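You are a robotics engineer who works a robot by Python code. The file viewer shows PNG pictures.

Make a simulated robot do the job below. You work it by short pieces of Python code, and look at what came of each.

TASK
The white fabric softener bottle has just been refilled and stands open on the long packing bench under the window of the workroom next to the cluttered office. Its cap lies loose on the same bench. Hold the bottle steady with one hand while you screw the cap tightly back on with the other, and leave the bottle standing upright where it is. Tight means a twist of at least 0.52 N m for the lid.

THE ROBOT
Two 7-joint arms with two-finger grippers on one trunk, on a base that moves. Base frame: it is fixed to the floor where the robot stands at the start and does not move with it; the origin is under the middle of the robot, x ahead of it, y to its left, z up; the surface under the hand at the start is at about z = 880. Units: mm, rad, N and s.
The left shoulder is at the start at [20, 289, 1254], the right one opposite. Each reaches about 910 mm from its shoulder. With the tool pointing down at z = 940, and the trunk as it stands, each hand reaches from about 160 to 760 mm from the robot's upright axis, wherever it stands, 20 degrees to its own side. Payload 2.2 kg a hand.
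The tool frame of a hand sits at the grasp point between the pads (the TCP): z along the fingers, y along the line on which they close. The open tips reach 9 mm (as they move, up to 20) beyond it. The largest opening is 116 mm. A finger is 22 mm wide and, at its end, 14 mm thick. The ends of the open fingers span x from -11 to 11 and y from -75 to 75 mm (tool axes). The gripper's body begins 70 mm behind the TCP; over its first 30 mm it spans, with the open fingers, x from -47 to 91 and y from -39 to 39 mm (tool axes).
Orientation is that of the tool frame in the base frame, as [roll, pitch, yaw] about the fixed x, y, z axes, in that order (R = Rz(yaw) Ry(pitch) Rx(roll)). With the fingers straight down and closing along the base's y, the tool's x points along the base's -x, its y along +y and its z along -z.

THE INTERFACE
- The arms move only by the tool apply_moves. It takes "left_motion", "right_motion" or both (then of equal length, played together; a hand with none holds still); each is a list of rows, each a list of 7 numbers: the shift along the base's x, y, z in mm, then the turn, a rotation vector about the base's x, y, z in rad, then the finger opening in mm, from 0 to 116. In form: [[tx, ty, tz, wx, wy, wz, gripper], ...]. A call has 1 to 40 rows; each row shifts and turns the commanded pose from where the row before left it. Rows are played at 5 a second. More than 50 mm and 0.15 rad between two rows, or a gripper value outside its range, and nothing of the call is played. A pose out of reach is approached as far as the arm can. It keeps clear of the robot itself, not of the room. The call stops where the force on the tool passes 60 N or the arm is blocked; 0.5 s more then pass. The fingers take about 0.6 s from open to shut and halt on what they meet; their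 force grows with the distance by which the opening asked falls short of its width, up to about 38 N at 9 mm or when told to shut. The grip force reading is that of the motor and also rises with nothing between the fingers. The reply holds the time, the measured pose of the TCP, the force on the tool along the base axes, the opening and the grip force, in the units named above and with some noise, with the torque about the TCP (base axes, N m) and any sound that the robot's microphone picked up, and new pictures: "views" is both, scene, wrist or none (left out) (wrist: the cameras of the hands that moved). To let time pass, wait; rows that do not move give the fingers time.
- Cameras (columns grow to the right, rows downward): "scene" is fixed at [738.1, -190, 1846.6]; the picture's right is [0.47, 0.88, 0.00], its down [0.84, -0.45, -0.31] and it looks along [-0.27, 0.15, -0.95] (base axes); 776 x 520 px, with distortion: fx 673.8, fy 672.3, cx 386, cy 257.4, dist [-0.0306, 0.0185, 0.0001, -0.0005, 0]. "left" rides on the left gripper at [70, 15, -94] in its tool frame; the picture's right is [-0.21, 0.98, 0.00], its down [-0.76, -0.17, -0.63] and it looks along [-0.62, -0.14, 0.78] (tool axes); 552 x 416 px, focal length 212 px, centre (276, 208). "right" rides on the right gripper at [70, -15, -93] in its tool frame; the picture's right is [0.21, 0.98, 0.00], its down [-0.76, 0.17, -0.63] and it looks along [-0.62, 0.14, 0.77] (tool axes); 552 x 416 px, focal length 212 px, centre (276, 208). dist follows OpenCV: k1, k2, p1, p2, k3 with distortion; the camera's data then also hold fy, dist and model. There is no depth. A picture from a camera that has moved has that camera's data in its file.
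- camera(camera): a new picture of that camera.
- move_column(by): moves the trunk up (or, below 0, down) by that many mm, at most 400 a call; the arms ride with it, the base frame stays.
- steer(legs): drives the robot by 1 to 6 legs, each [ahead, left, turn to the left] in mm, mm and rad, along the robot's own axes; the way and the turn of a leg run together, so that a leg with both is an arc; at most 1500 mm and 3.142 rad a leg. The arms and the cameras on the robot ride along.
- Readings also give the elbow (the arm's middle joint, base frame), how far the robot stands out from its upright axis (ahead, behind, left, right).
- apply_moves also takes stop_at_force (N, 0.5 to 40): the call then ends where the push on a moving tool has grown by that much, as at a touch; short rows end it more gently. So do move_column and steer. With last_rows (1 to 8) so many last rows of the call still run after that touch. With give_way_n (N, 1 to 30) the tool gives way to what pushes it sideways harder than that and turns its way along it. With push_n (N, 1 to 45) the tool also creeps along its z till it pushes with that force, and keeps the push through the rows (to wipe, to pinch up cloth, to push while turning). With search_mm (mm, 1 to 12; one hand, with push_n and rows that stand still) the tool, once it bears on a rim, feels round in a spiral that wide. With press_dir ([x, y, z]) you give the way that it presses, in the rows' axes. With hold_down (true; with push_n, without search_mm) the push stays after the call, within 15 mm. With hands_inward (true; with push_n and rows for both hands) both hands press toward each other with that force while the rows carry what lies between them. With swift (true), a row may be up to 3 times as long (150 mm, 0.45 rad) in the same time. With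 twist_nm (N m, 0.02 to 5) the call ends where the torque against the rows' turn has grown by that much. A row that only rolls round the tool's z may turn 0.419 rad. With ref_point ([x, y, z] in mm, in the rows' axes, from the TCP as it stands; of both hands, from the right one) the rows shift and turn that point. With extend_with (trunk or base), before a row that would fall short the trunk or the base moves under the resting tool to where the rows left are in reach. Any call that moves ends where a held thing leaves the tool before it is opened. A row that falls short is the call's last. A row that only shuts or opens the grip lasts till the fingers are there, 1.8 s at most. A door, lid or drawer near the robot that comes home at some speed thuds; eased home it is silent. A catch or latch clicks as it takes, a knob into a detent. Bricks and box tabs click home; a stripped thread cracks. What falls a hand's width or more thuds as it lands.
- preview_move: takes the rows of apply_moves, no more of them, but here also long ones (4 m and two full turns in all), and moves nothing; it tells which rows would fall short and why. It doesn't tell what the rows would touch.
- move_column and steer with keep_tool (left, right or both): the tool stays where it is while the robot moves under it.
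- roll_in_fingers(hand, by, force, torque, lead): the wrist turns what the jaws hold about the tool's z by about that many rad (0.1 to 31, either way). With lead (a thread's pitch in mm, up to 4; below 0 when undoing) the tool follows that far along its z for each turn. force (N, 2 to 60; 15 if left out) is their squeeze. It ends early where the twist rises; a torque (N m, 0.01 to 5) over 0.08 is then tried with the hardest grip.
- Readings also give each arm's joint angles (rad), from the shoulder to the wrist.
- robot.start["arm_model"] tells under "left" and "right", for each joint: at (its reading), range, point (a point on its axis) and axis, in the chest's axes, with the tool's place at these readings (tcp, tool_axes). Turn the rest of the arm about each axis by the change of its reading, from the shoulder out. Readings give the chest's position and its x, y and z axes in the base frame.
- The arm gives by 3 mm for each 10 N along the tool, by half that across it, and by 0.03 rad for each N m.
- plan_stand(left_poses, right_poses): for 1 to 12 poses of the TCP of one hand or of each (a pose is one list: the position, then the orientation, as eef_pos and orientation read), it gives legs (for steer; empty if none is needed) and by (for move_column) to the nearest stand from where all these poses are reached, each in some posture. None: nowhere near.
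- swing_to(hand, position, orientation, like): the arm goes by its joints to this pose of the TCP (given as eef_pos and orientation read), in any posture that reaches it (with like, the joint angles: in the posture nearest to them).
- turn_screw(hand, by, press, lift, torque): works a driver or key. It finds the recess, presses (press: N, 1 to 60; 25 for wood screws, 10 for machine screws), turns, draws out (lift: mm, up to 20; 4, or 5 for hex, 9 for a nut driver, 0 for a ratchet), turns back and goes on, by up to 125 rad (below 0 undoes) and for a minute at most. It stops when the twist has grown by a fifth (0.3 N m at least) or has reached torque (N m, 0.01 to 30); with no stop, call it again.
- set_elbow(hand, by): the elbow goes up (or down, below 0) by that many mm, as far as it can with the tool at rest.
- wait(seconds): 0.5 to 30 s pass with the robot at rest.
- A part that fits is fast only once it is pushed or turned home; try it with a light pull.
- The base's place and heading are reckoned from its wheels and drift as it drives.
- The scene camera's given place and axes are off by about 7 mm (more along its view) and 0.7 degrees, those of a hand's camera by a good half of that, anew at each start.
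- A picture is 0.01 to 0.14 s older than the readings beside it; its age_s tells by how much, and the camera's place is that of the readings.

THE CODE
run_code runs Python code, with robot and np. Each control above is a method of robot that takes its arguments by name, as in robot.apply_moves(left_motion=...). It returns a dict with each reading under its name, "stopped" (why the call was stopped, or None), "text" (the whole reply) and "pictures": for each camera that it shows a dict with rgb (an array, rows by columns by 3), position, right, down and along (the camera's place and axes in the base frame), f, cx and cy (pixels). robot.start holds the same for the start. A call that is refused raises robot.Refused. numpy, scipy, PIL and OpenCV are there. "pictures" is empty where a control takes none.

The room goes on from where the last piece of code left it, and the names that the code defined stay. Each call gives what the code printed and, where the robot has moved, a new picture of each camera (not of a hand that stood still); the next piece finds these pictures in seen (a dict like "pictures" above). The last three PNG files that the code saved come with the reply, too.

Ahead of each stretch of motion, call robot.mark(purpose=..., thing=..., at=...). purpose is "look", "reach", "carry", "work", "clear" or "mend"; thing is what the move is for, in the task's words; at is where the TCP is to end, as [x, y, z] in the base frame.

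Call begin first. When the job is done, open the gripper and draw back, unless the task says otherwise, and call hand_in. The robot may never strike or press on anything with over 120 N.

Request:
begin()

```text
The code runs in /workdir/runs/start0.
time: 0.0
left_eef_pos: [472.1, 33.8, 1351.0]
left_orientation: [3.141, -0.001, 3.139]
left_force: [-1.1, -0.7, -0.3]
left_moment: [0.02, 0.0, 0.0]
left_grip_width: 114.5
left_grip_force: 0.0
left_joint angles: [2.672, -0.054, 0.714, 1.285, -0.264, -1.463, 0.702]
left_elbow: [204.8, 250.3, 1565.7]
right_eef_pos: [427.5, -268.2, 1293.7]
right_orientation: [3.135, -0.002, 3.141]
right_force: [0.2, -0.1, 0.2]
right_moment: [-0.01, 0.02, -0.01]
right_grip_width: 114.4
right_grip_force: 0.0
right_joint angles: [2.871, 0.442, 0.487, 1.838, -0.536, -1.293, 0.574]
right_elbow: [134.4, -429.4, 1568.1]
trunk travel left (down, up): [-398.0, 92.0]
robot x, y, heading: [1.6, -1.7, -0.001]
stands out: [527.0, 274.0, 352.0, 512.0]
chest position: [3.8, -2.4, 1253.3]
chest axes: [[1.0, 0.0, -0.0034], [0.0, 1.0, 0.0017], [0.0034, -0.0017, 1.0]]
at 0 s; pictures: scene, right, left
```

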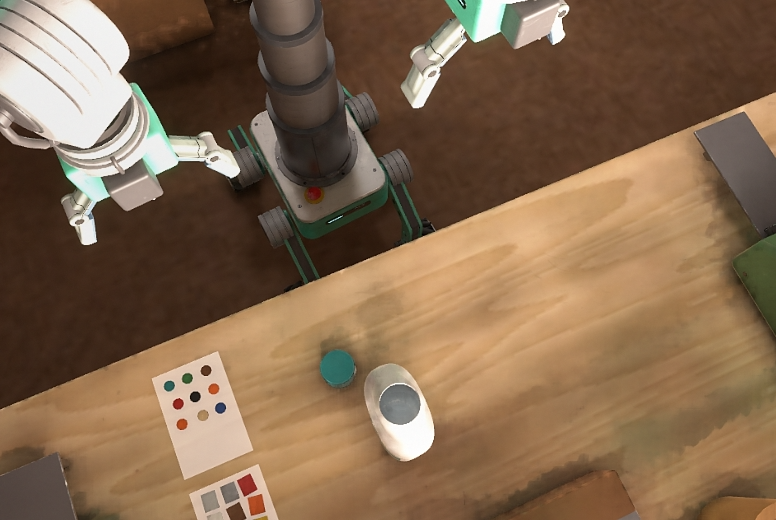

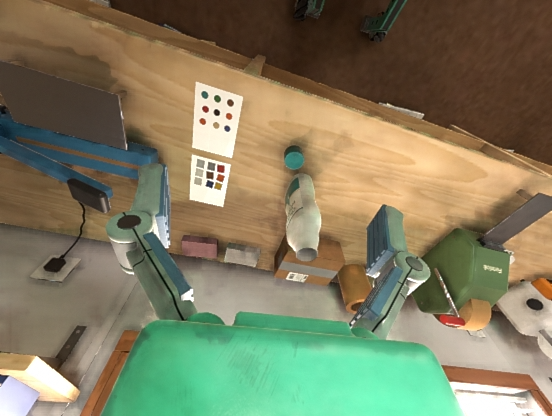

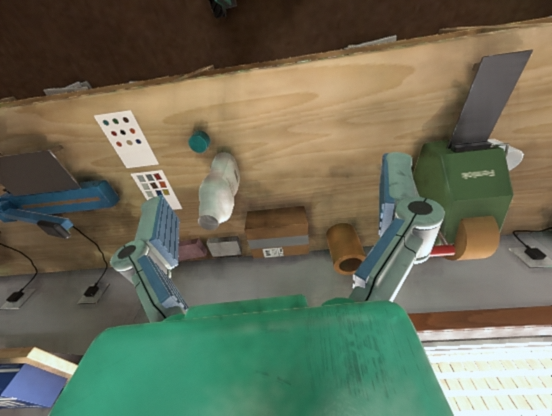

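```python
import cv2, json
from PIL import Image
S=robot.start
print(S.keys())
for k,p in S['pictures'].items():
    print(k,{a:(b if a!='rgb' else b.shape) for a,b in p.items()})
print(S['arm_model'])
P0=S['pictures']
def crop(p,box,s,name):
    im=Image.fromarray(p['rgb']).crop(box); im=im.resize((im.width*s,im.height*s),Image.BICUBIC); im.save(name)
crop(P0['scene'],(300,330,460,480),6,'a.png')
crop(P0['right'],(250,130,350,280),6,'b.png')
crop(P0['left'],(170,115,270,245),7,'c.png')
```

```text
dict_keys(['stopped', 'text', 'time', 'left_eef_pos', 'left_orientation', 'left_force', 'left_moment', 'left_grip_width', 'left_grip_force', 'left_joint angles', 'left_elbow', 'right_eef_pos', 'right_orientation', 'right_force', 'right_moment', 'right_grip_width', 'right_grip_force', 'right_joint angles', 'right_elbow', 'trunk travel left (down, up)', 'robot x, y, heading', 'stands out', 'chest position', 'chest axes', 'pictures', 'arm_model'])
scene {'position': array([ 738.1, -190. , 1846.6]), 'right': array([0.473, 0.881, 0.   ]), 'down': array([ 0.8383, -0.4501, -0.3078]), 'along': array([-0.2712,  0.1456, -0.9514]), 'f': 673.8, 'cx': 386.0, 'cy': 257.4, 'fy': 672.3, 'dist': array([-0.0306,  0.0185,  0.0001, -0.0005,  0.    ]), 'model': 'radial', 'age_s': 0.097, 'rgb': (520, 776, 3)}
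right {'position': array([ 358.1, -283.8, 1388. ]), 'right': array([-2.139e-01,  9.768e-01,  2.000e-04]), 'down': array([0.7561, 0.1654, 0.6332]), 'along': array([ 0.6185,  0.1356, -0.774 ]), 'f': 212.0, 'cx': 276.0, 'cy': 208.0, 'age_s': 0.101, 'rgb': (416, 552, 3)}
left {'position': array([ 401.9,   49.9, 1444.6]), 'right': array([0.2158, 0.9764, 0.0015]), 'down': array([ 0.7565, -0.1682,  0.632 ]), 'along': array([ 0.6173, -0.1352, -0.775 ]), 'f': 212.0, 'cx': 276.0, 'cy': 208.0, 'age_s': 0.102, 'rgb': (416, 552, 3)}
{'left': {'at': [2.67262, -0.0548, 0.71314, 1.28369, -0.26407, -1.46171, 0.70197], 'range': [[-1.15192, 2.96706], [-0.40143, 2.56563], [-2.56563, 2.56563], [0.03491, 2.51327], [-2.86234, 2.86234], [-2.00713, 2.00713], [-3.00197, 3.00197]], 'point': [[15.7, 217.8, 0.7], [15.7, 290.7, 0.6], [64.6, 284.9, 98.0], [199.5, 250.9, 313.8], [288.8, 186.0, 332.8], [462.3, 39.3, 309.4], [462.6, 39.1, 254.4]], 'axis': [[0.0, -1.0, 0.0017], [-0.8936, 0.0008, 0.4489], [-0.4482, 0.0533, -0.8923], [0.6032, 0.7548, -0.2579], [-0.7597, 0.6422, 0.1026], [-0.6457, -0.7636, -0.0019], [-0.006, 0.0026, 1.0]], 'slides': [False, False, False, False, False, False, False], 'tcp': [463.6, 38.7, 101.8], 'tool_axes': [[-1.0, -0.0001, -0.006], [-0.0001, 1.0, -0.0026], [0.006, -0.0026, -1.0]]}, 'right': {'at': [2.87054, 0.44209, 0.48782, 1.83853, -0.53599, -1.29346, 0.57369], 'range': [[-1.15192, 2.96706], [-0.40143, 2.56563], [-2.56563, 2.56563], [0.03491, 2.51327], [-2.86234, 2.86234], [-2.00713, 2.00713], [-3.00197, 3.00197]], 'point': [[15.7, -213.5, 1.5], [15.7, -286.4, 1.6], [41.8, -333.0, 96.8], [131.0, -428.4, 317.8], [232.7, -381.7, 314.8], [417.7, -262.7, 253.0], [418.0, -262.8, 198.0]], 'axis': [[0.0, -1.0, 0.0017], [0.9644, -0.0005, -0.2645], [0.239, -0.4264, 0.8724], [-0.352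, 0.7993, 0.4871], [0.8095, 0.5212, -0.2703], [0.5426, -0.84, 0.0053], [0.006, -0.0025, -1.0]], 'slides': [False, False, False, False, False, False, False], 'tcp': [418.9, -263.2, 45.4], 'tool_axes': [[-1.0, 0.0001, -0.006], [0.0002, 1.0, -0.0025], [0.006, -0.0025, -1.0]]}}
at 0 s; pictures: a.png, b.png, c.png
```

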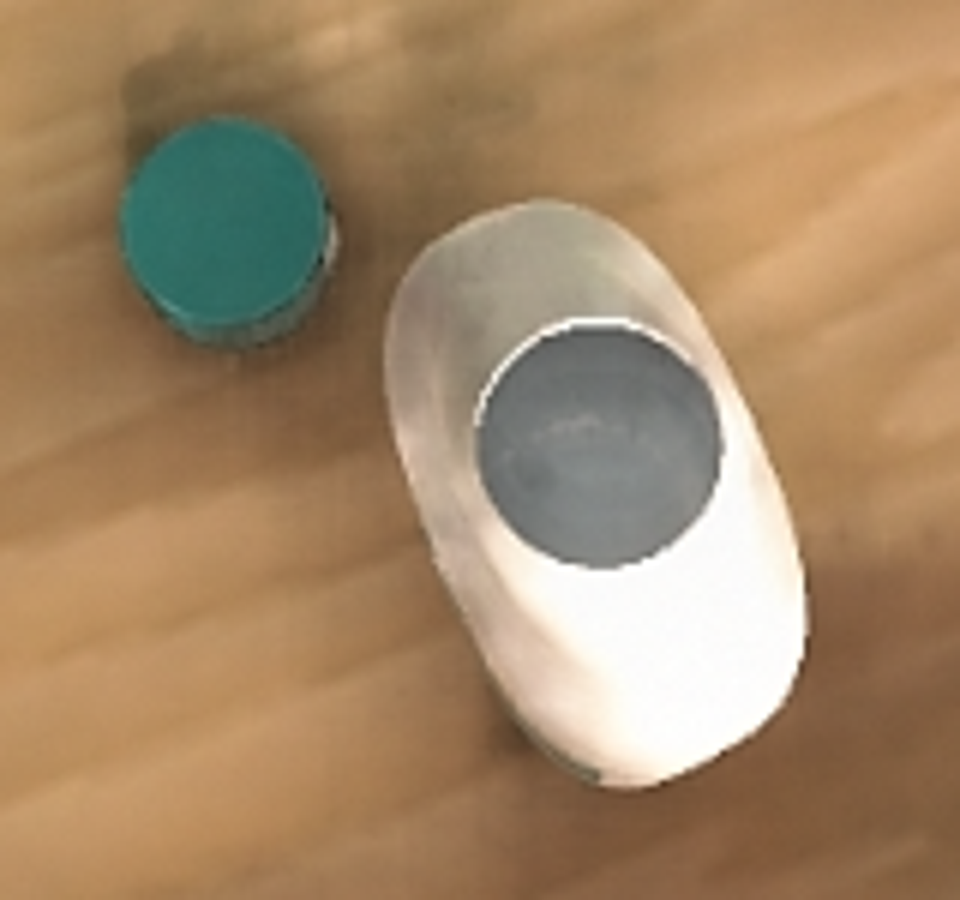

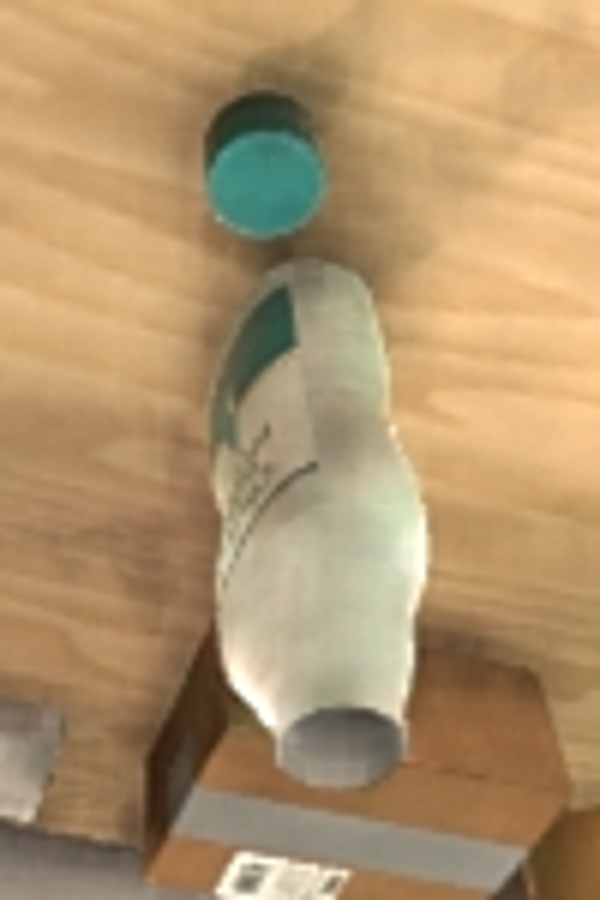

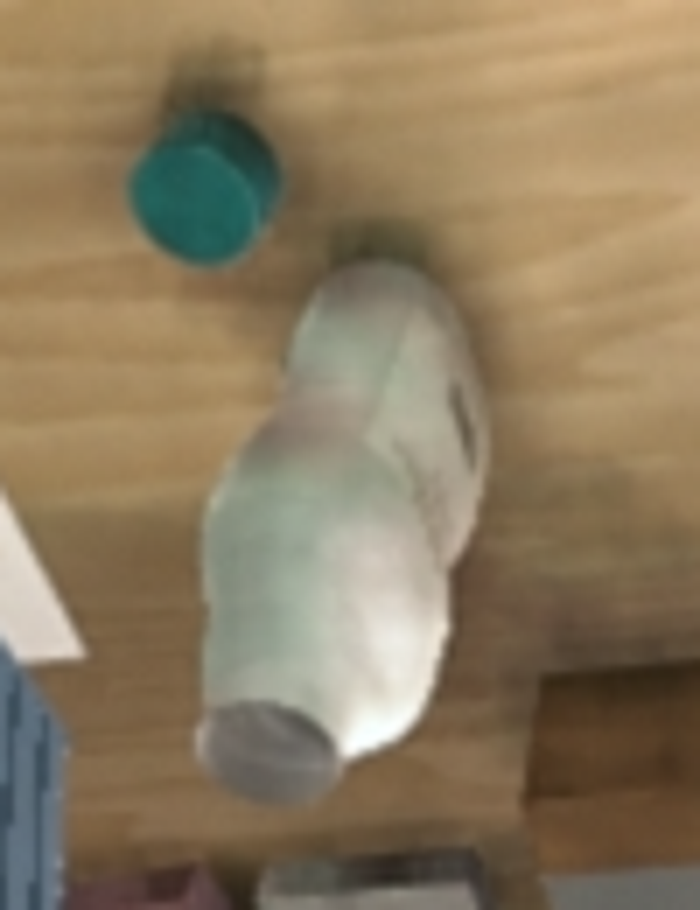

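```python
from scipy.spatial.transform import Rotation as Rot
from scipy.optimize import least_squares
def ray(p,u,v):
    if 'dist' in p:
        K=np.array([[p['f'],0,p['cx']],[0,p.get('fy',p['f']),p['cy']],[0,0,1]])
        x,y=cv2.undistortPoints(np.array([[[u,v]]],float),K,np.array(p['dist']))[0,0]
    else: x,y=(u-p['cx'])/p['f'],(v-p['cy'])/p['f']
    d=np.array(p['along'])+x*np.array(p['right'])+y*np.array(p['down'])
    return np.array(p['position']),d/np.linalg.norm(d)
def proj(p,X):
    X=np.atleast_2d(X)-p['position']
    c=np.stack([X@p['right'],X@p['down'],X@p['along']],1)
    if 'dist' in p:
        K=np.array([[p['f'],0,p['cx']],[0,p.get('fy',p['f']),p['cy']],[0,0,1]])
        return cv2.projectPoints(c,np.zeros(3),np.zeros(3),K,np.array(p['dist']))[0][:,0]
    return c[:,:2]/c[:,2:]*p['f']+[p['cx'],p['cy']]
def tri(rs):
    A=np.zeros((3,3));b=np.zeros(3)
    for o,d in rs:
        M=np.eye(3)-np.outer(d,d);A+=M;b+=M@o
    X=np.linalg.solve(A,b)
    return X.round(1),[round(np.linalg.norm(np.cross(X-o,d)),1) for o,d in rs]
def atz(p,u,v,z):
    o,d=ray(p,u,v);return o+d*(z-o[2])/d[2]
sc=lambda x,y:(300+x/6-.5,330+y/6-.5)
rc=lambda x,y:(250+x/6-.5,130+y/6-.5)
lc=lambda x,y:(170+x/7-.5,115+y/7-.5)
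s,r,l=P0['scene'],P0['right'],P0['left']
cap=tri([ray(s,*sc(224,218)),ray(r,*rc(267,184)),ray(l,*lc(197,205))]);print(cap)
neck=tri([ray(s,*sc(600,445)),ray(r,*rc(341,746)),ray(l,*lc(270,752))]);print(neck)
print('cap d',206/6/673*np.dot(cap[0]-s['position'],s['along']),'neck d',252/6/673*np.dot(neck[0]-s['position'],s['along']))
# paper corners
for a,b,c in [((152,378),(196,82),(94,116)),((218,352),(242,96),(130,110)),((253,449),(233,157),(158,164)),((185,478),(193,149),(128,169))]:
    print(tri([ray(s,*a),ray(r,*b),ray(l,*c)]))
for u,v in [(0,408),(320,279),(776,93)]: print(atz(s,u,v,880))
for z in (950,1000,1050):
  print(z,[atz(s,*sc(*q),z).round() [:2].tolist() for q in [(545,200),(430,240),(385,330),(410,480),(500,690),(620,787),(740,745),(805,620),(770,450),(670,280)]])
```

```text
(array([ 576.1, -188.6,  917.5]), [np.float64(7.6), np.float64(3.3), np.float64(7.4)])
(array([ 676.6, -150.3, 1115.8]), [np.float64(8.6), np.float64(1.9), np.float64(8.6)])
cap d 47.34653290737989 neck d 44.79223488855869
(array([ 463.1, -424.8,  888.9]), [np.float64(5.2), np.float64(4.1), np.float64(6.5)])
(array([ 470.8, -329.8,  883.7]), [np.float64(7.6), np.float64(4.1), np.float64(7.2)])
(array([ 616.7, -339.7,  887.6]), [np.float64(7.3), np.float64(0.9), np.float64(8.1)])
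(array([ 610.9, -435. ,  892.5]), [np.float64(4.6), np.float64(3.4), np.float64(6.4)])
[ 401.96203074 -630.13577164  880.        ]
[ 445.89453059 -144.92600246  880.        ]
[515.41837872 662.49700457 880.        ]
950 [[616.0, -118.0], [611.0, -144.0], [624.0, -162.0], [656.0, -173.0], [704.0, -176.0], [734.0, -163.0], [738.0, -136.0], [722.0, -111.0], [687.0, -100.0], [644.0, -102.0]]
1000 [[622.0, -122.0], [618.0, -147.0], [631.0, -164.0], [660.0, -174.0], [706.0, -177.0], [734.0, -165.0], [738.0, -139.0], [723.0, -116.0], [690.0, -105.0], [649.0, -107.0]]
1050 [[629.0, -126.0], [626.0, -149.0], [637.0, -165.0], [665.0, -175.0], [708.0, -178.0], [734.0, -166.0], [738.0, -142.0], [724.0, -120.0], [693.0, -110.0], [655.0, -112.0]]
at 0 s; pictures: none, as the robot has not moved
```

```python
crop(P0['scene'],(0,0,300,260),4,'a.png')
crop(P0['right'],(0,0,552,416),2,'b.png')
crop(P0['left'],(0,0,552,416),2,'c.png')
for nm,T in (('r',np.array(S['right_eef_pos'])),('l',np.array(S['left_eef_pos']))):
  for d in [(0,0,0),(0,58,-9),(0,-58,-9),(47,0,70),(47,0,100),(0,39,70),(0,-39,70),(0,0,152),(0,0,207)]:
    print(nm,d,(proj(s,T+d)*4).round())
```

```text
r (0, 0, 0) [[576. 784.]]
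r (0, 58, -9) [[825. 688.]]
r (0, -58, -9) [[349. 913.]]
r (47, 0, 70) [[543. 838.]]
r (47, 0, 100) [[486. 777.]]
r (0, 39, 70) [[638. 561.]]
r (0, -39, 70) [[271. 730.]]
r (0, 0, 152) [[272. 431.]]
r (0, 0, 207) [[109. 242.]]
l (0, 0, 0) [[1877.  233.]]
l (0, 58, -9) [[2098.  152.]]
l (0, -58, -9) [[1638.  367.]]
l (47, 0, 70) [[2049.  203.]]
l (47, 0, 100) [[2080.  101.]]
l (0, 39, 70) [[2093.  -61.]]
l (0, -39, 70) [[1741.   98.]]
l (0, 0, 152) [[1986. -318.]]
l (0, 0, 207) [[2045. -619.]]
at 0 s; pictures: a.png, b.png, c.png
```

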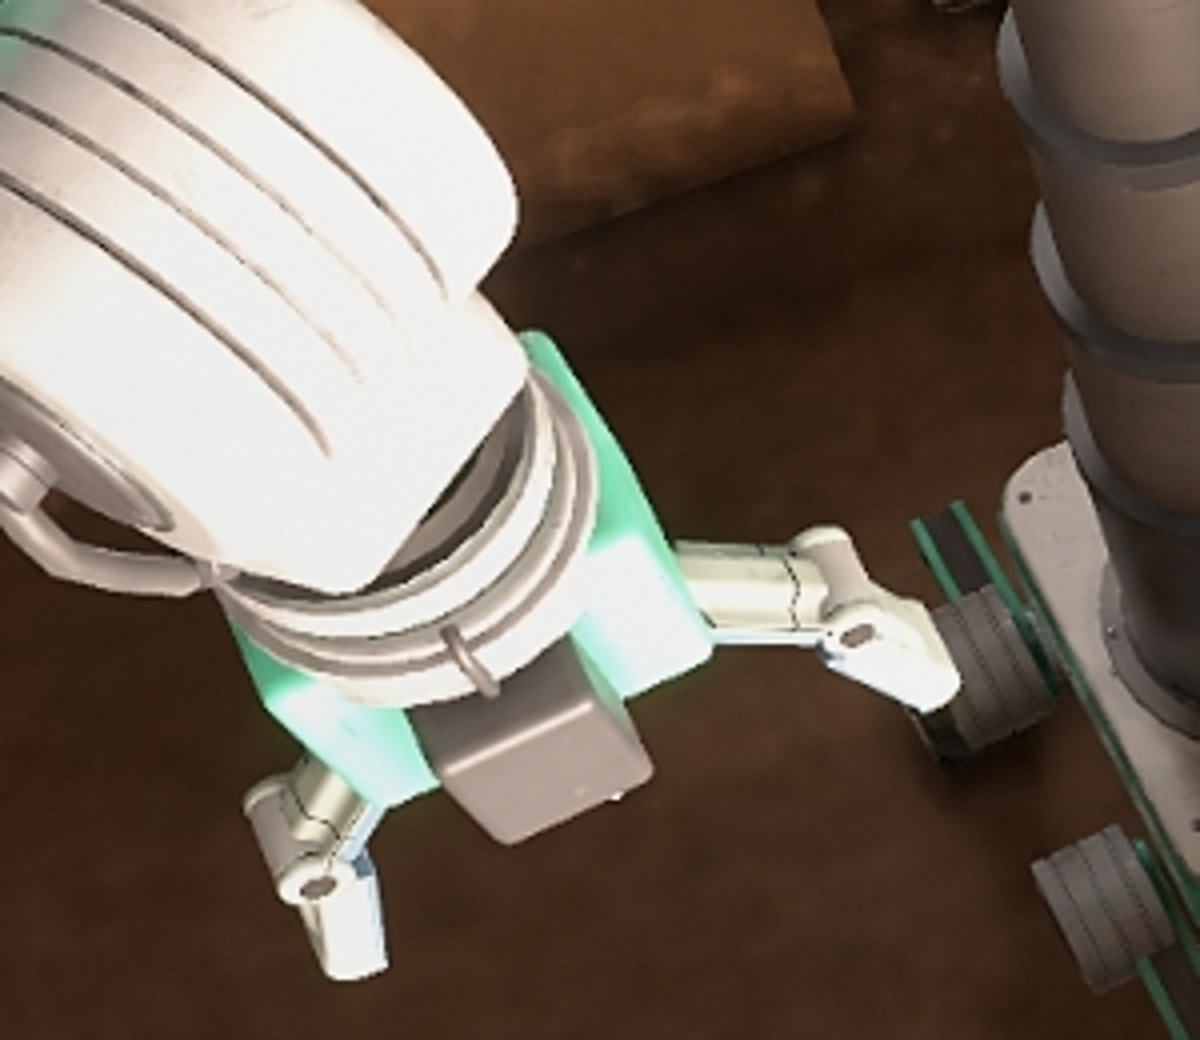

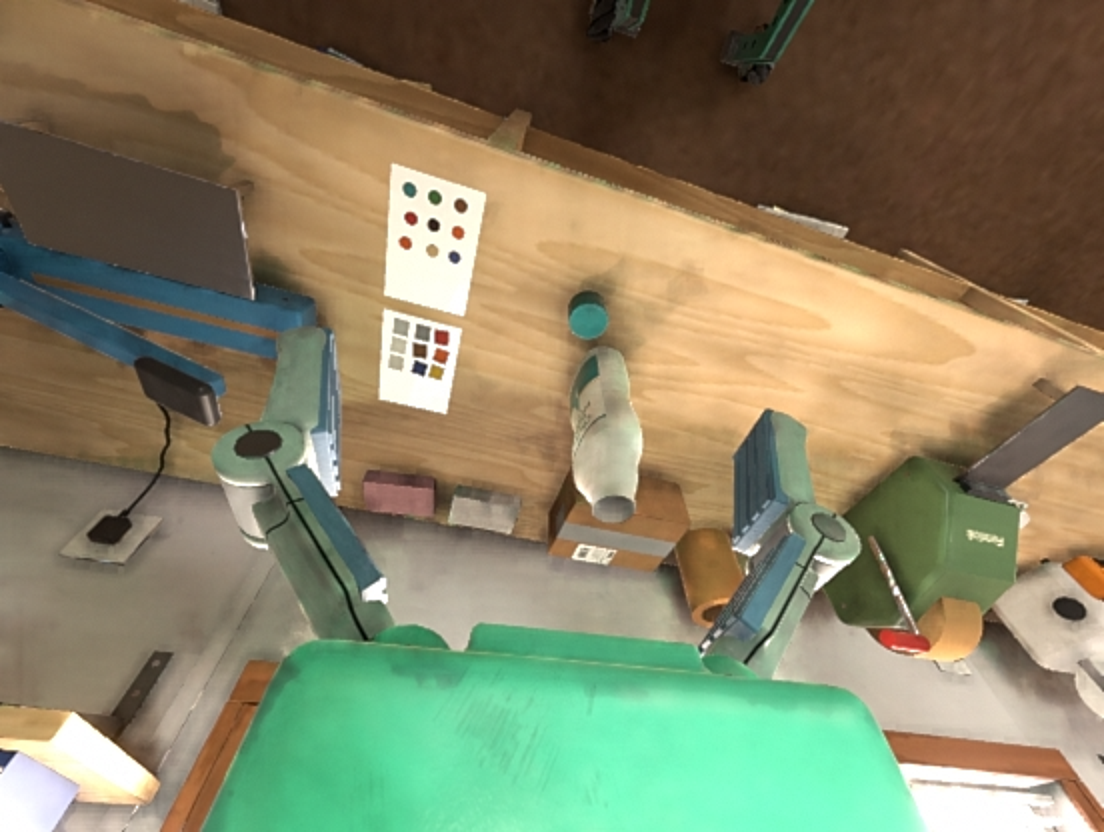

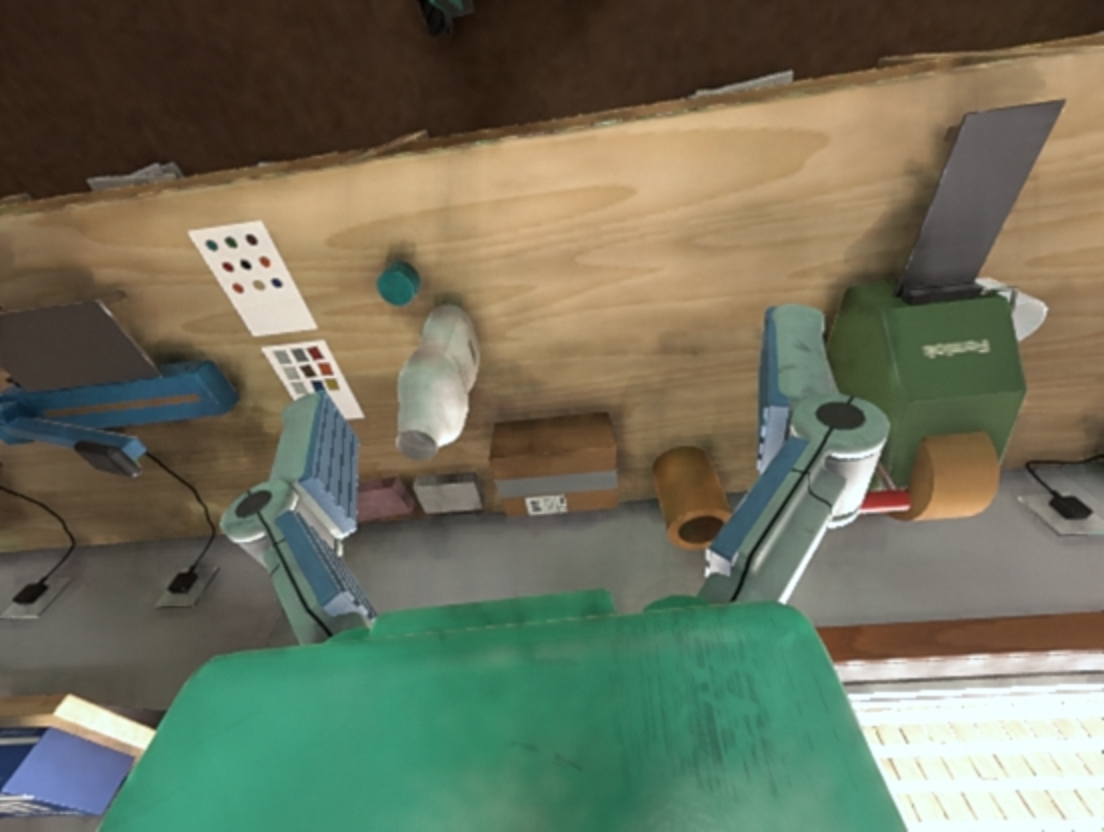

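```python
def avgpic(cam,n=4):
    ps=[robot.camera(camera=cam)['pictures'][cam] for _ in range(n)]
    p=dict(ps[-1]); p['rgb']=np.mean([q['rgb'] for q in ps],0).round().astype(np.uint8)
    for k in ('position','right','down','along'): p[k]=np.mean([q[k] for q in ps],0)
    return p
s,r,l=avgpic('scene'),avgpic('right'),avgpic('left')
print(r['position'],l['position'],r['along'],l['along'])
def ortho(p,z,x0=400,x1=900,y0=-650,y1=600,res=1.0):
    xs=np.arange(x0,x1,res);ys=np.arange(y0,y1,res)
    X,Y=np.meshgrid(xs,ys,indexing='ij')
    uv=proj(p,np.stack([X.ravel(),Y.ravel(),np.full(X.size,z)],1)).astype(np.float32).reshape(*X.shape,2)
    return cv2.remap(p['rgb'],uv[...,0],uv[...,1],cv2.INTER_CUBIC)
for p,n in ((s,'a'),(r,'b'),(l,'c')): Image.fromarray(ortho(p,880.)).save(n+'.png')
```

```text
[ 358.1 -283.8 1388. ] [ 401.9   49.9 1444.6] [ 0.6185  0.1356 -0.774 ] [ 0.6173 -0.1352 -0.775 ]
at 0 s; pictures: a.png, b.png, c.png
```

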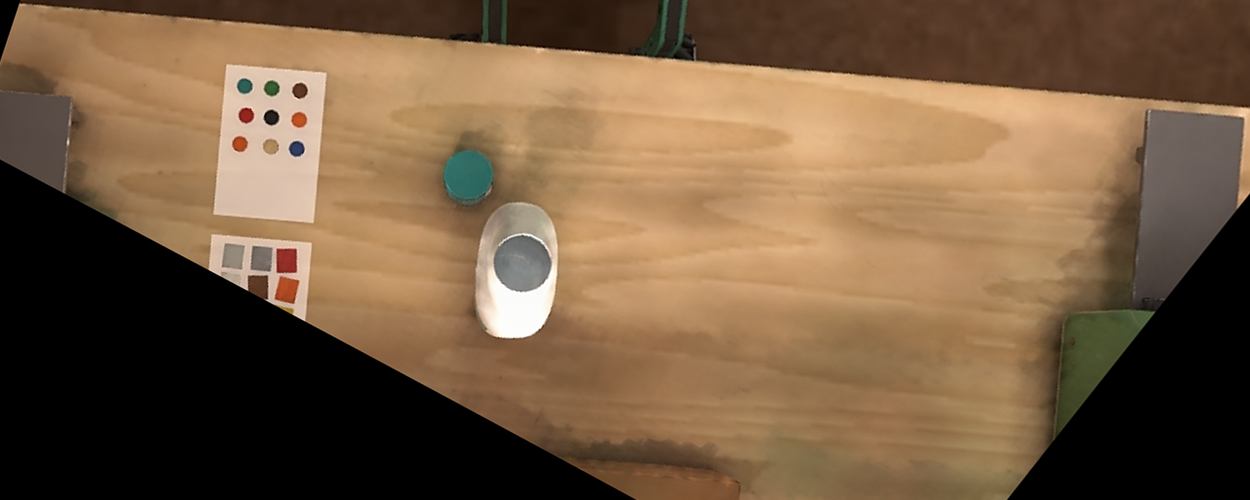

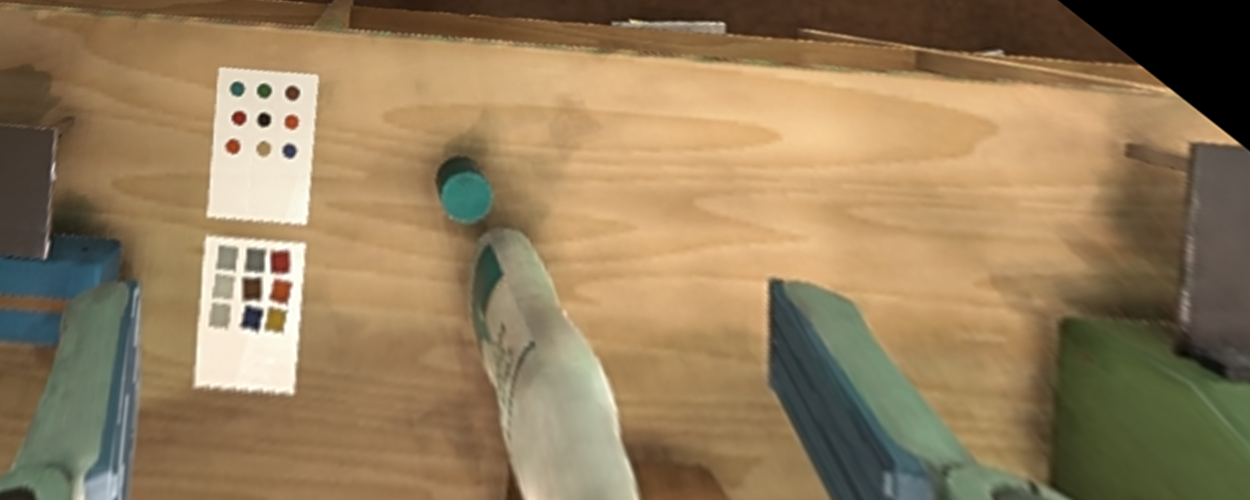

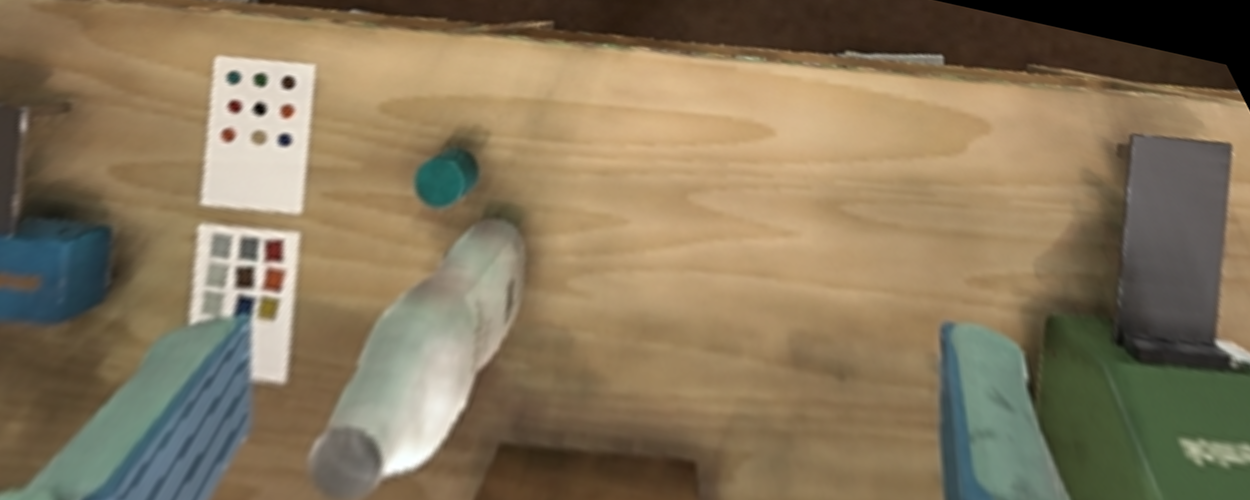

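```python
CORR={'scene':np.zeros(6),'right':np.zeros(6),'left':np.zeros(6)}; ZT=880.
def fix(p,c):
    B=np.stack([p['right'],p['down'],p['along']],1); U,_,V=np.linalg.svd(B);B=U@V
    q=dict(p); q['position']=p['position']+B@c[:3]
    B2=B@Rot.from_rotvec(c[3:]).as_matrix()
    q['right'],q['down'],q['along']=B2.T
    return q
def hp(im):
    g=np.log(im.astype(np.float32).mean(2)+10)
    return cv2.GaussianBlur(g,(0,0),1.8)-cv2.GaussianBlur(g,(0,0),6)
def matches(pa,ca,pb,cb,W=28,SR=20,thr=.75):
    A,B=fix(pa,CORR[ca]),fix(pb,CORR[cb])
    oa,ob=ortho(A,ZT),ortho(B,ZT); a,b=hp(oa),hp(ob); out=[]
    for i in range(W+SR,a.shape[0]-W-SR,20):
        for j in range(W+SR+60,1080,20):
            x,y=400+i,-650+j
            if x-W<470+0.088*y: continue
            if oa[i-W-12:i+W+12,j-W-12:j+W+12].sum(2).min()==0 or ob[i-W-SR:i+W+SR,j-W-SR:j+W+SR].sum(2).min()==0: continue
            if np.hypot(x-580,y+190)<70 or (abs(y+140)<80 and x>570): continue
            m=cv2.matchTemplate(b[i-W-SR:i+W+SR+1,j-W-SR:j+W+SR+1],a[i-W:i+W+1,j-W:j+W+1],cv2.TM_CCOEFF_NORMED)
            u,v=np.unravel_index(m.argmax(),m.shape)
            if m.max()<thr or min(u,v)<1 or max(u,v)>2*SR-1: continue
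            g=np.array([m[u+1,v]-m[u-1,v],m[u,v+1]-m[u,v-1]])/2
            hxy=(m[u+1,v+1]+m[u-1,v-1]-m[u+1,v-1]-m[u-1,v+1])/4
            H=-np.array([[m[u+1,v]+m[u-1,v]-2*m[u,v],hxy],[hxy,m[u,v+1]+m[u,v-1]-2*m[u,v]]])
            if np.linalg.eigvalsh(H)[0]<0.008: continue
            d=np.linalg.solve(H,g)+[u-SR,v-SR]
            out.append((proj(A,[x,y,ZT])[0],proj(B,[x+d[0],y+d[1],ZT])[0],(x,y,*d.round(1))))
    return out
PAIRS=[]
def addpair(pa,ca,pb,cb,**k):
    m=matches(pa,ca,pb,cb,**k)
    if len(m): PAIRS.append((pa,ca,pb,cb,np.array([q[0] for q in m]),np.array([q[1] for q in m])))
    print(ca,cb,len(m),np.median([q[2][2:] for q in m],0) if m else None)
def rays(p,uv):
    uv=np.asarray(uv,float)
    if 'dist' in p:
        K=np.array([[p['f'],0,p['cx']],[0,p['fy'],p['cy']],[0,0,1]])
        xy=cv2.undistortPoints(uv[:,None,:].copy(),K,np.array(p['dist']))[:,0]
    else: xy=(uv-[p['cx'],p['cy']])/p['f']
    return p['along']+xy[:,:1]*p['right']+xy[:,1:]*p['down']
def onz(p,uv,z):
    d=rays(p,uv);return p['position']+d*((z-p['position'][2])/d[:,2:])
PTS=[[(s,'scene',sc(224,218)),(r,'right',rc(267,184)),(l,'left',lc(197,205))],[(s,'scene',sc(600,445)),(r,'right',rc(341,746)),(l,'left',lc(270,752))]]
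def BA():
    global ZT
    names=['scene','right','left']
    def res(x):
        C={n:x[6*i:6*i+6] for i,n in enumerate(names)};z=x[18];o=[]
        o.append(C['scene']/[4,4,7,.007,.007,.007])
        for n in names[1:]: o.append(C[n]/[2.3,2.3,3.5,.0045,.0045,.0045])
        o.append([(z-880)/3])
        for pa,ca,pb,cb,ua,ub in PAIRS:
            e=(onz(fix(pa,C[ca]),ua,z)-onz(fix(pb,C[cb]),ub,z))[:,:2].ravel()
            o.append(np.sign(e)*np.sqrt(np.log1p(e**2))/1.2)
        for pt in PTS:
            rs=[ray(fix(p,C[c]),*uv) for p,c,uv in pt]
            A=sum(np.eye(3)-np.outer(d,d) for _,d in rs);b=sum((np.eye(3)-np.outer(d,d))@q for q,d in rs);X=np.linalg.solve(A,b)
            for q,d in rs:o.append(np.cross(X-q,d)/.7)
        return np.concatenate(o)
    x0=np.concatenate([CORR[n] for n in names]+[[ZT]])
    f=least_squares(res,x0,x_scale=[1,1,1,.002,.002,.002]*3+[1])
    for i,n in enumerate(names): CORR[n]=f.x[6*i:6*i+6];print(n,CORR[n].round(4))
    ZT=f.x[18];print('ZT',ZT,'med',np.median(abs(f.fun[19:])),'sd',np.sqrt(np.diag(np.linalg.inv(f.jac.T@f.jac))).round(4))
    for pt in PTS: print(tri([ray(fix(p,CORR[c]),*uv) for p,c,uv in pt]))
addpair(s,'scene',r,'right');addpair(s,'scene',l,'left');addpair(r,'right',l,'left')
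BA()
```

```text
scene right 163 [ 0.8 -7.8]
scene left 148 [ -8.4 -12.6]
right left 191 [-10.8  -6.1]
scene [-6.8907e+00  2.2323e+00  7.6766e+00 -4.0000e-04 -3.1000e-03 -3.6000e-03]
right [ 1.1688e+00 -2.4025e+00 -7.9350e-01 -8.0000e-04 -2.9000e-03  3.5000e-03]
left [ 2.1267e+00  2.9790e+00  9.3690e-01 -3.0000e-04  8.0000e-03 -5.8000e-03]
ZT 881.1903374140709 med 0.20433412308534757 sd [2.2654e+00 2.6239e+00 3.6281e+00 2.6000e-03 2.3000e-03 2.7000e-03
 1.7336e+00 1.6095e+00 2.2420e+00 1.7000e-03 2.1000e-03 2.2000e-03
 1.7473e+00 1.6324e+00 2.2852e+00 1.4000e-03 2.2000e-03 2.2000e-03
 2.5142e+00]
(array([ 577.2, -190.4,  915. ]), [np.float64(0.4), np.float64(0.6), np.float64(0.4)])
(array([ 677.4, -151.6, 1114.9]), [np.float64(0.7), np.float64(0.2), np.float64(0.8)])
at 0 s; pictures: none, as the robot has not moved
```

```python
def overlay(p,cam,box,k,curves,name):
    q=fix(p,CORR[cam])
    im=np.array(Image.fromarray(p['rgb']).crop(box).resize(((box[2]-box[0])*k,(box[3]-box[1])*k),Image.BICUBIC))
    for X,col,*lab in curves:
        uv=(proj(q,X)+.5-box[:2])*k-.5
        cv2.polylines(im,[(uv*16).round().astype(np.int32)],False,col,1,cv2.LINE_AA,4)
        if lab: cv2.putText(im,lab[0],tuple(int(t) for t in uv[0]),0,.45,col,1)
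    Image.fromarray(im).save(name)
def ring(c,a,b=None,yaw=0,n=2,t0=0,t1=2*np.pi):
    b=a if b is None else b
    t=np.linspace(t0,t1,90);x=a*np.sign(np.cos(t))*abs(np.cos(t))**(2/n);y=b*np.sign(np.sin(t))*abs(np.sin(t))**(2/n)
    return np.array(c)+np.stack([x*np.cos(yaw)-y*np.sin(yaw),x*np.sin(yaw)+y*np.cos(yaw),0*t],1)
cs=[(ring([677.4,-151.6,z],58,34,-.1,2.6,np.pi/2,2.5*np.pi),c,str(z)) for z,c in ((881,(255,0,0)),(940,(0,0,255)),(990,(255,0,255)),(1040,(0,120,0)))]
overlay(s,'scene',(300,330,460,480),6,cs,'a.png');overlay(r,'right',(260,140,340,270),8,cs,'b.png');overlay(l,'left',(180,125,260,240),9,cs,'c.png')
AM=S['arm_model']
def fk(h,q,st):
    m=AM[h];R=np.eye(3);t=np.zeros(3);pts=[]
    for i in range(7):
        p=np.array(m['point'][i]);pts.append(R@p+t)
        Ri=Rot.from_rotvec(np.array(m['axis'][i])*(q[i]-m['at'][i])).as_matrix()
        t=R@(p-Ri@p)+t;R=R@Ri
    C=np.array(st['chest axes']).T;c=np.array(st['chest position'])
    return C@(R@m['tcp']+t)+c,[C@p+c for p in pts]
print(fk('right',S['right_joint angles'],S)[0])
def Rz(a):return Rot.from_rotvec([0,0,a])
def Ry(a):return Rot.from_rotvec([0,a,0])
DOWN=Rot.from_euler('xyz',[np.pi,0,np.pi])
def pose(st,h):return np.array(st[h+'_eef_pos'],float),Rot.from_euler('xyz',st[h+'_orientation'])
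def row(a,b,g):return [*(np.array(b[0])-a[0]),*(b[1]*a[1].inv()).as_rotvec(),g]
for pit in (0,.26):
  RL=Rz(-.1)*Ry(-np.pi/2+pit)*DOWN
  w=[pose(S,'left'),(np.array([560,-140,1000.]),RL),(np.array([672,-151,970.]),RL)]
  print(robot.preview_move(left_motion=[row(a,b,116) for a,b in zip(w,w[1:])])['text'])
w=[pose(S,'right'),(np.array([577,-190,900.]),Rz(-.15)*DOWN),(np.array([577,-190,1160.]),Rz(-.15)*DOWN),(np.array([677,-152,1140.]),Rz(1.5)*DOWN),(np.array([677,-152,1140.]),Rz(3)*DOWN)]
print(robot.preview_move(right_motion=[row(a,b,116) for a,b in zip(w,w[1:])]+[[0,0,0,0,0,-1,116]]*6)['text'])
```

```text
[ 423.10549134 -265.91720342 1297.01825323]
left hand would fall short: row 1, 2 (row 1: joint 2, 5 at its end (1 is at the shoulder); short by 6.0 mm and 0.017 rad; another posture of the arm reaches the last pose; with extend_with the robot looks for a place from which the rows are in reach)
every row is in reach
every row is in reach
at 0 s; pictures: scene, a.png, b.png, c.png
```

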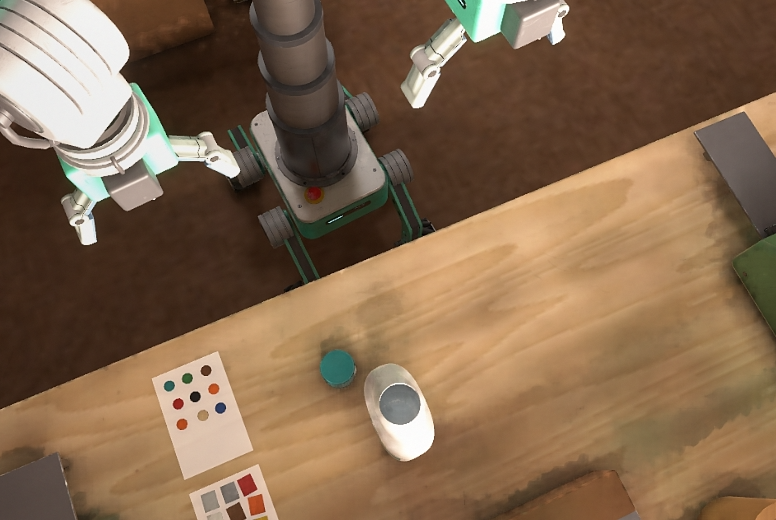

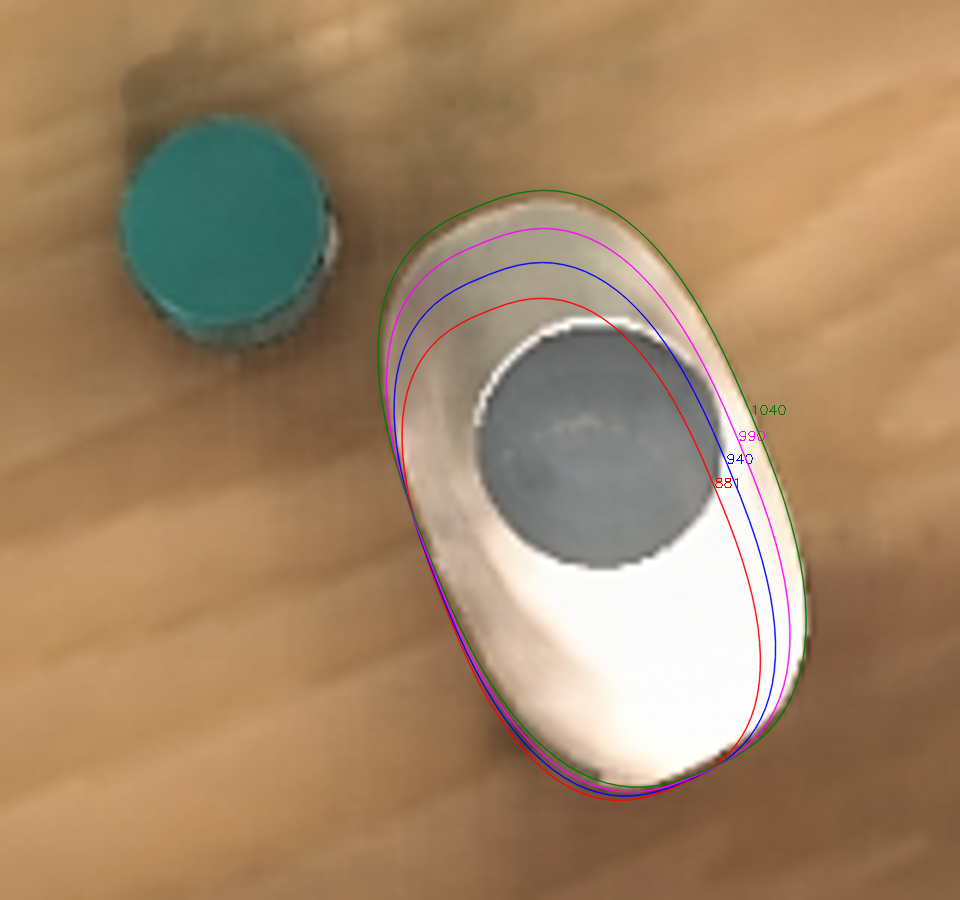

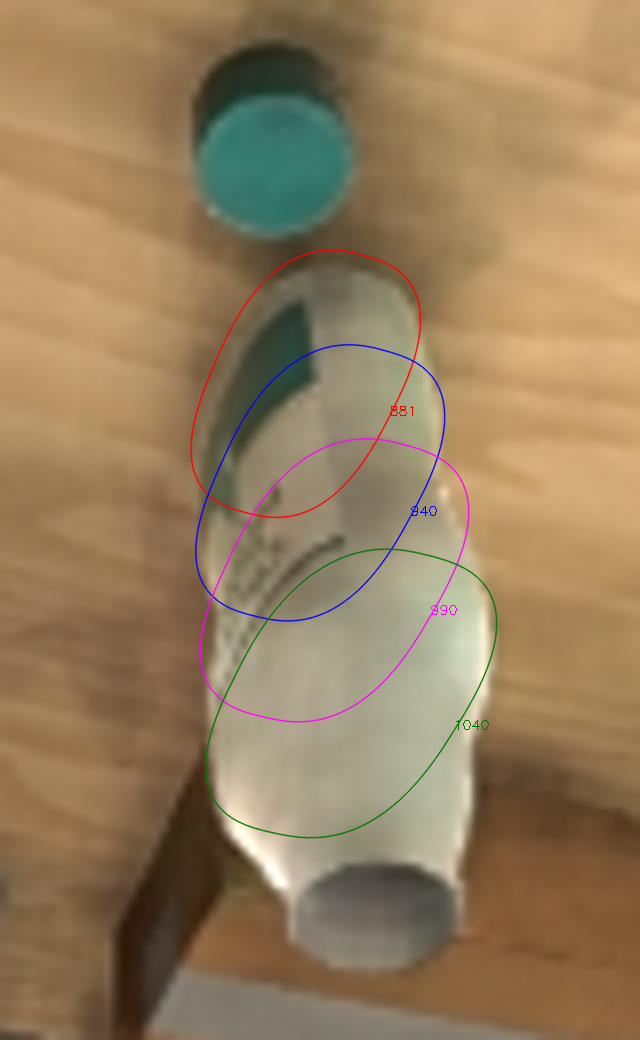

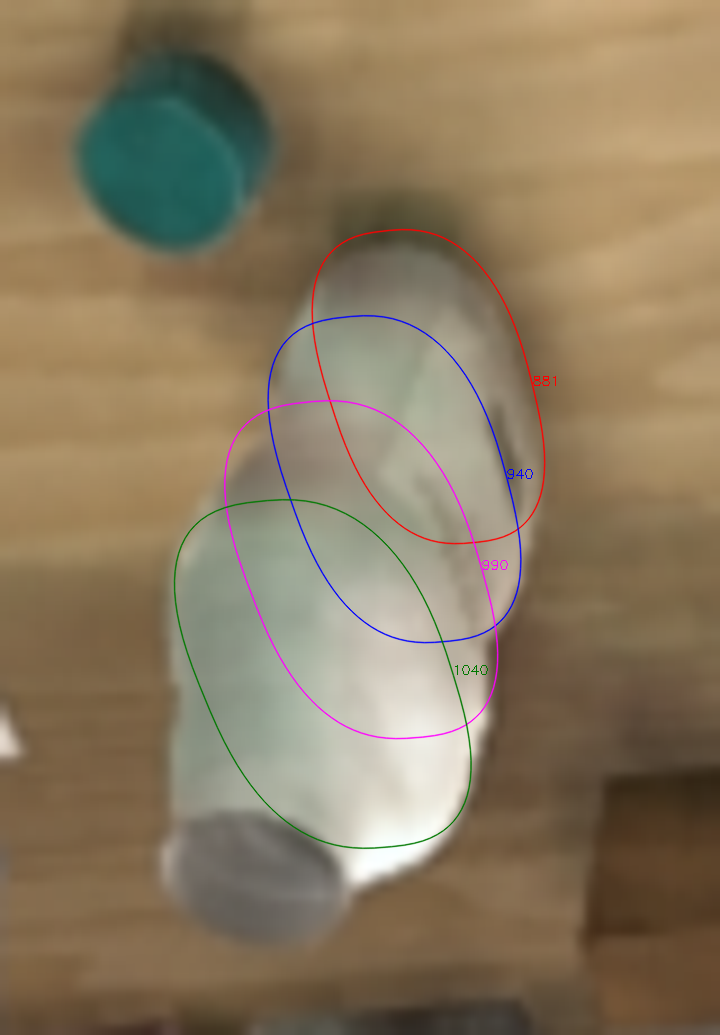

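```python
from scipy.interpolate import PchipInterpolator, CubicSpline
B=ring([677.4,-151.6,0],57,33.5,-.1,2.6)[:,:2]
for yaw in (-.5,-.35,-.2,-.1,0,.2):
    pts={'box':(47,15),'body':(26,39),'fing':(11,58)}
    print(yaw,{k:round(np.linalg.norm(B-(np.array([577.2,-190.4])+Rz(yaw).apply([*v,0])[:2]),axis=1).min(),1) for k,v in pts.items()})
from math import comb
def ease(n,a=.3):
    t=(np.arange(n)+.5)/n; v=np.minimum(1,np.minimum(t,1-t)/a); v=np.sin(v*np.pi/2)
    return np.concatenate([[0],np.cumsum(v)/v.sum()])
def bez(P,u):
    P=np.array(P,float);n=len(P)-1;t=np.linspace(0,1,400)[:,None]
    C=sum(comb(n,i)*t**i*(1-t)**(n-i)*P[i] for i in range(n+1))
    L=np.concatenate([[0],np.cumsum(np.linalg.norm(np.diff(C,axis=0),axis=1))])+np.arange(400)*1e-9
    return np.stack([np.interp(u*L[-1],L,C[:,k]) for k in range(3)],1)
def path(st,h,ctrl,R1,g0,g1,n):
    p0,R0=pose(st,h);u=ease(n);X=bez([p0]+list(ctrl),u);w=(R1*R0.inv()).as_rotvec()
    return [[*map(float,X[i+1]-X[i]),*map(float,w*(u[i+1]-u[i])),float(g0+(g1-g0)*min(1,1.4*(i+1)/n))] for i in range(n)]
def chk(rows):
    a=np.array(rows);print(len(a),np.linalg.norm(a[:,:3],axis=1).max().round(1),np.linalg.norm(a[:,3:6],axis=1).max().round(3))
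RL=Rz(-.1)*Ry(-np.pi/2+.28)*DOWN; RG=Rz(-.17)*DOWN
rr=path(S,'right',[(520,-215,1170),(558,-197,985)],RG,114,70,14)
ll=path(S,'left',[(505,10,1140)],RL,116,116,14)
chk(rr);chk(ll)
print(robot.preview_move(left_motion=ll+[[50,-149,-115,0,0,0,116],[116,-12,-35,0,0,0,116]],right_motion=rr+[[0,0,200,0,0,0,70],[0,0,0,0,0,0,70]])['text'])
```

```text
-0.5 {'box': np.float64(26.2), 'body': np.float64(6.5), 'fing': np.float64(6.5)}
-0.35 {'box': np.float64(19.3), 'body': np.float64(7.1), 'fing': np.float64(14.0)}
-0.2 {'box': np.float64(13.1), 'body': np.float64(10.4), 'fing': np.float64(22.4)}
-0.1 {'box': np.float64(9.6), 'body': np.float64(13.5), 'fing': np.float64(28.3)}
0 {'box': np.float64(6.6), 'body': np.float64(17.1), 'fing': np.float64(34.2)}
0.2 {'box': np.float64(3.9), 'body': np.float64(25.6), 'fing': np.float64(45.9)}
14 31.5 0.015
14 19.6 0.118
every row is in reach
at 0 s; pictures: scene
```

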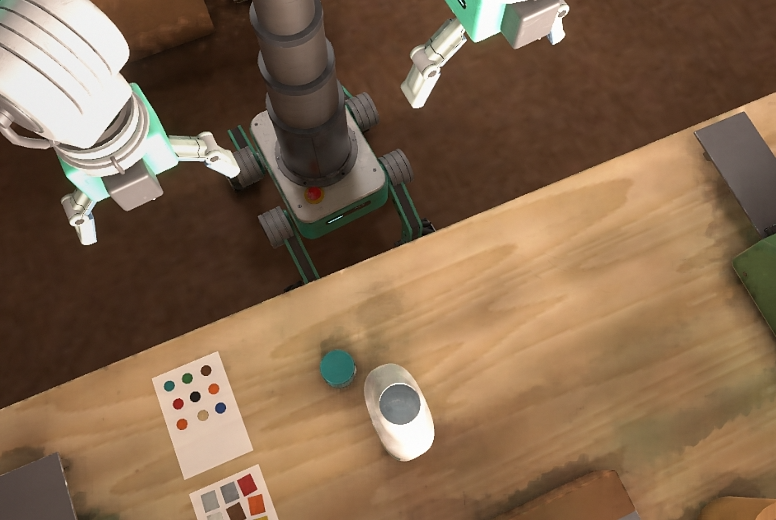

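```python
robot.mark(purpose='reach',thing='cap',at=[577,-190,906])
st=robot.apply_moves(left_motion=ll,right_motion=rr)
print(st['text'])
s1,r1,l1=avgpic('scene'),avgpic('right'),avgpic('left')
cs=[(ring([577.2,-190.4,z],23.6),(255,0,0)) for z in (881,915)]+[(ring([677.4,-151.6,1115],22.3),(255,0,0))]
overlay(r1,'right',(0,0,552,416),2,cs,'b.png');overlay(l1,'left',(0,0,552,416),2,cs,'c.png')
```

```text
time: 5.1
left_eef_pos: [505.4, 12.7, 1141.4]
left_orientation: [-3.121, 1.29, 3.061]
left_force: [0.8, 0.7, -0.8]
left_moment: [-0.01, 0.0, 0.0]
left_grip_width: 114.5
left_grip_force: 0.1
left_joint angles: [2.334, -0.141, 0.777, 2.169, -2.499, -1.333, 2.613]
left_elbow: [295.1, 214.6, 1487.6]
right_eef_pos: [556.2, -195.4, 987.0]
right_orientation: [-3.133, 0.001, 2.977]
right_force: [0.1, -0.4, 0.3]
right_moment: [0.05, 0.01, -0.01]
right_grip_width: 68.6
right_grip_force: 0.0
right_joint angles: [2.147, 0.119, 0.408, 1.555, -0.628, -0.745, 0.791]
right_elbow: [340.6, -319.9, 1429.4]
left joints allow a turn about the tool's z of: [0.349, -1.047]
right joints allow a turn about the tool's z of: [2.967, -4.014]
trunk travel left (down, up): [-398.0, 92.0]
robot x, y, heading: [1.6, -1.7, -0.001]
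stands out: [616.0, 274.0, 352.0, 390.0]
chest position: [4.8, -0.2, 1253.0]
chest axes: [[1.0, 0.0, -0.0043], [0.0, 1.0, 0.001], [0.0043, -0.001, 1.0]]
at 5 s; pictures: scene, right, left, b.png, c.png
```

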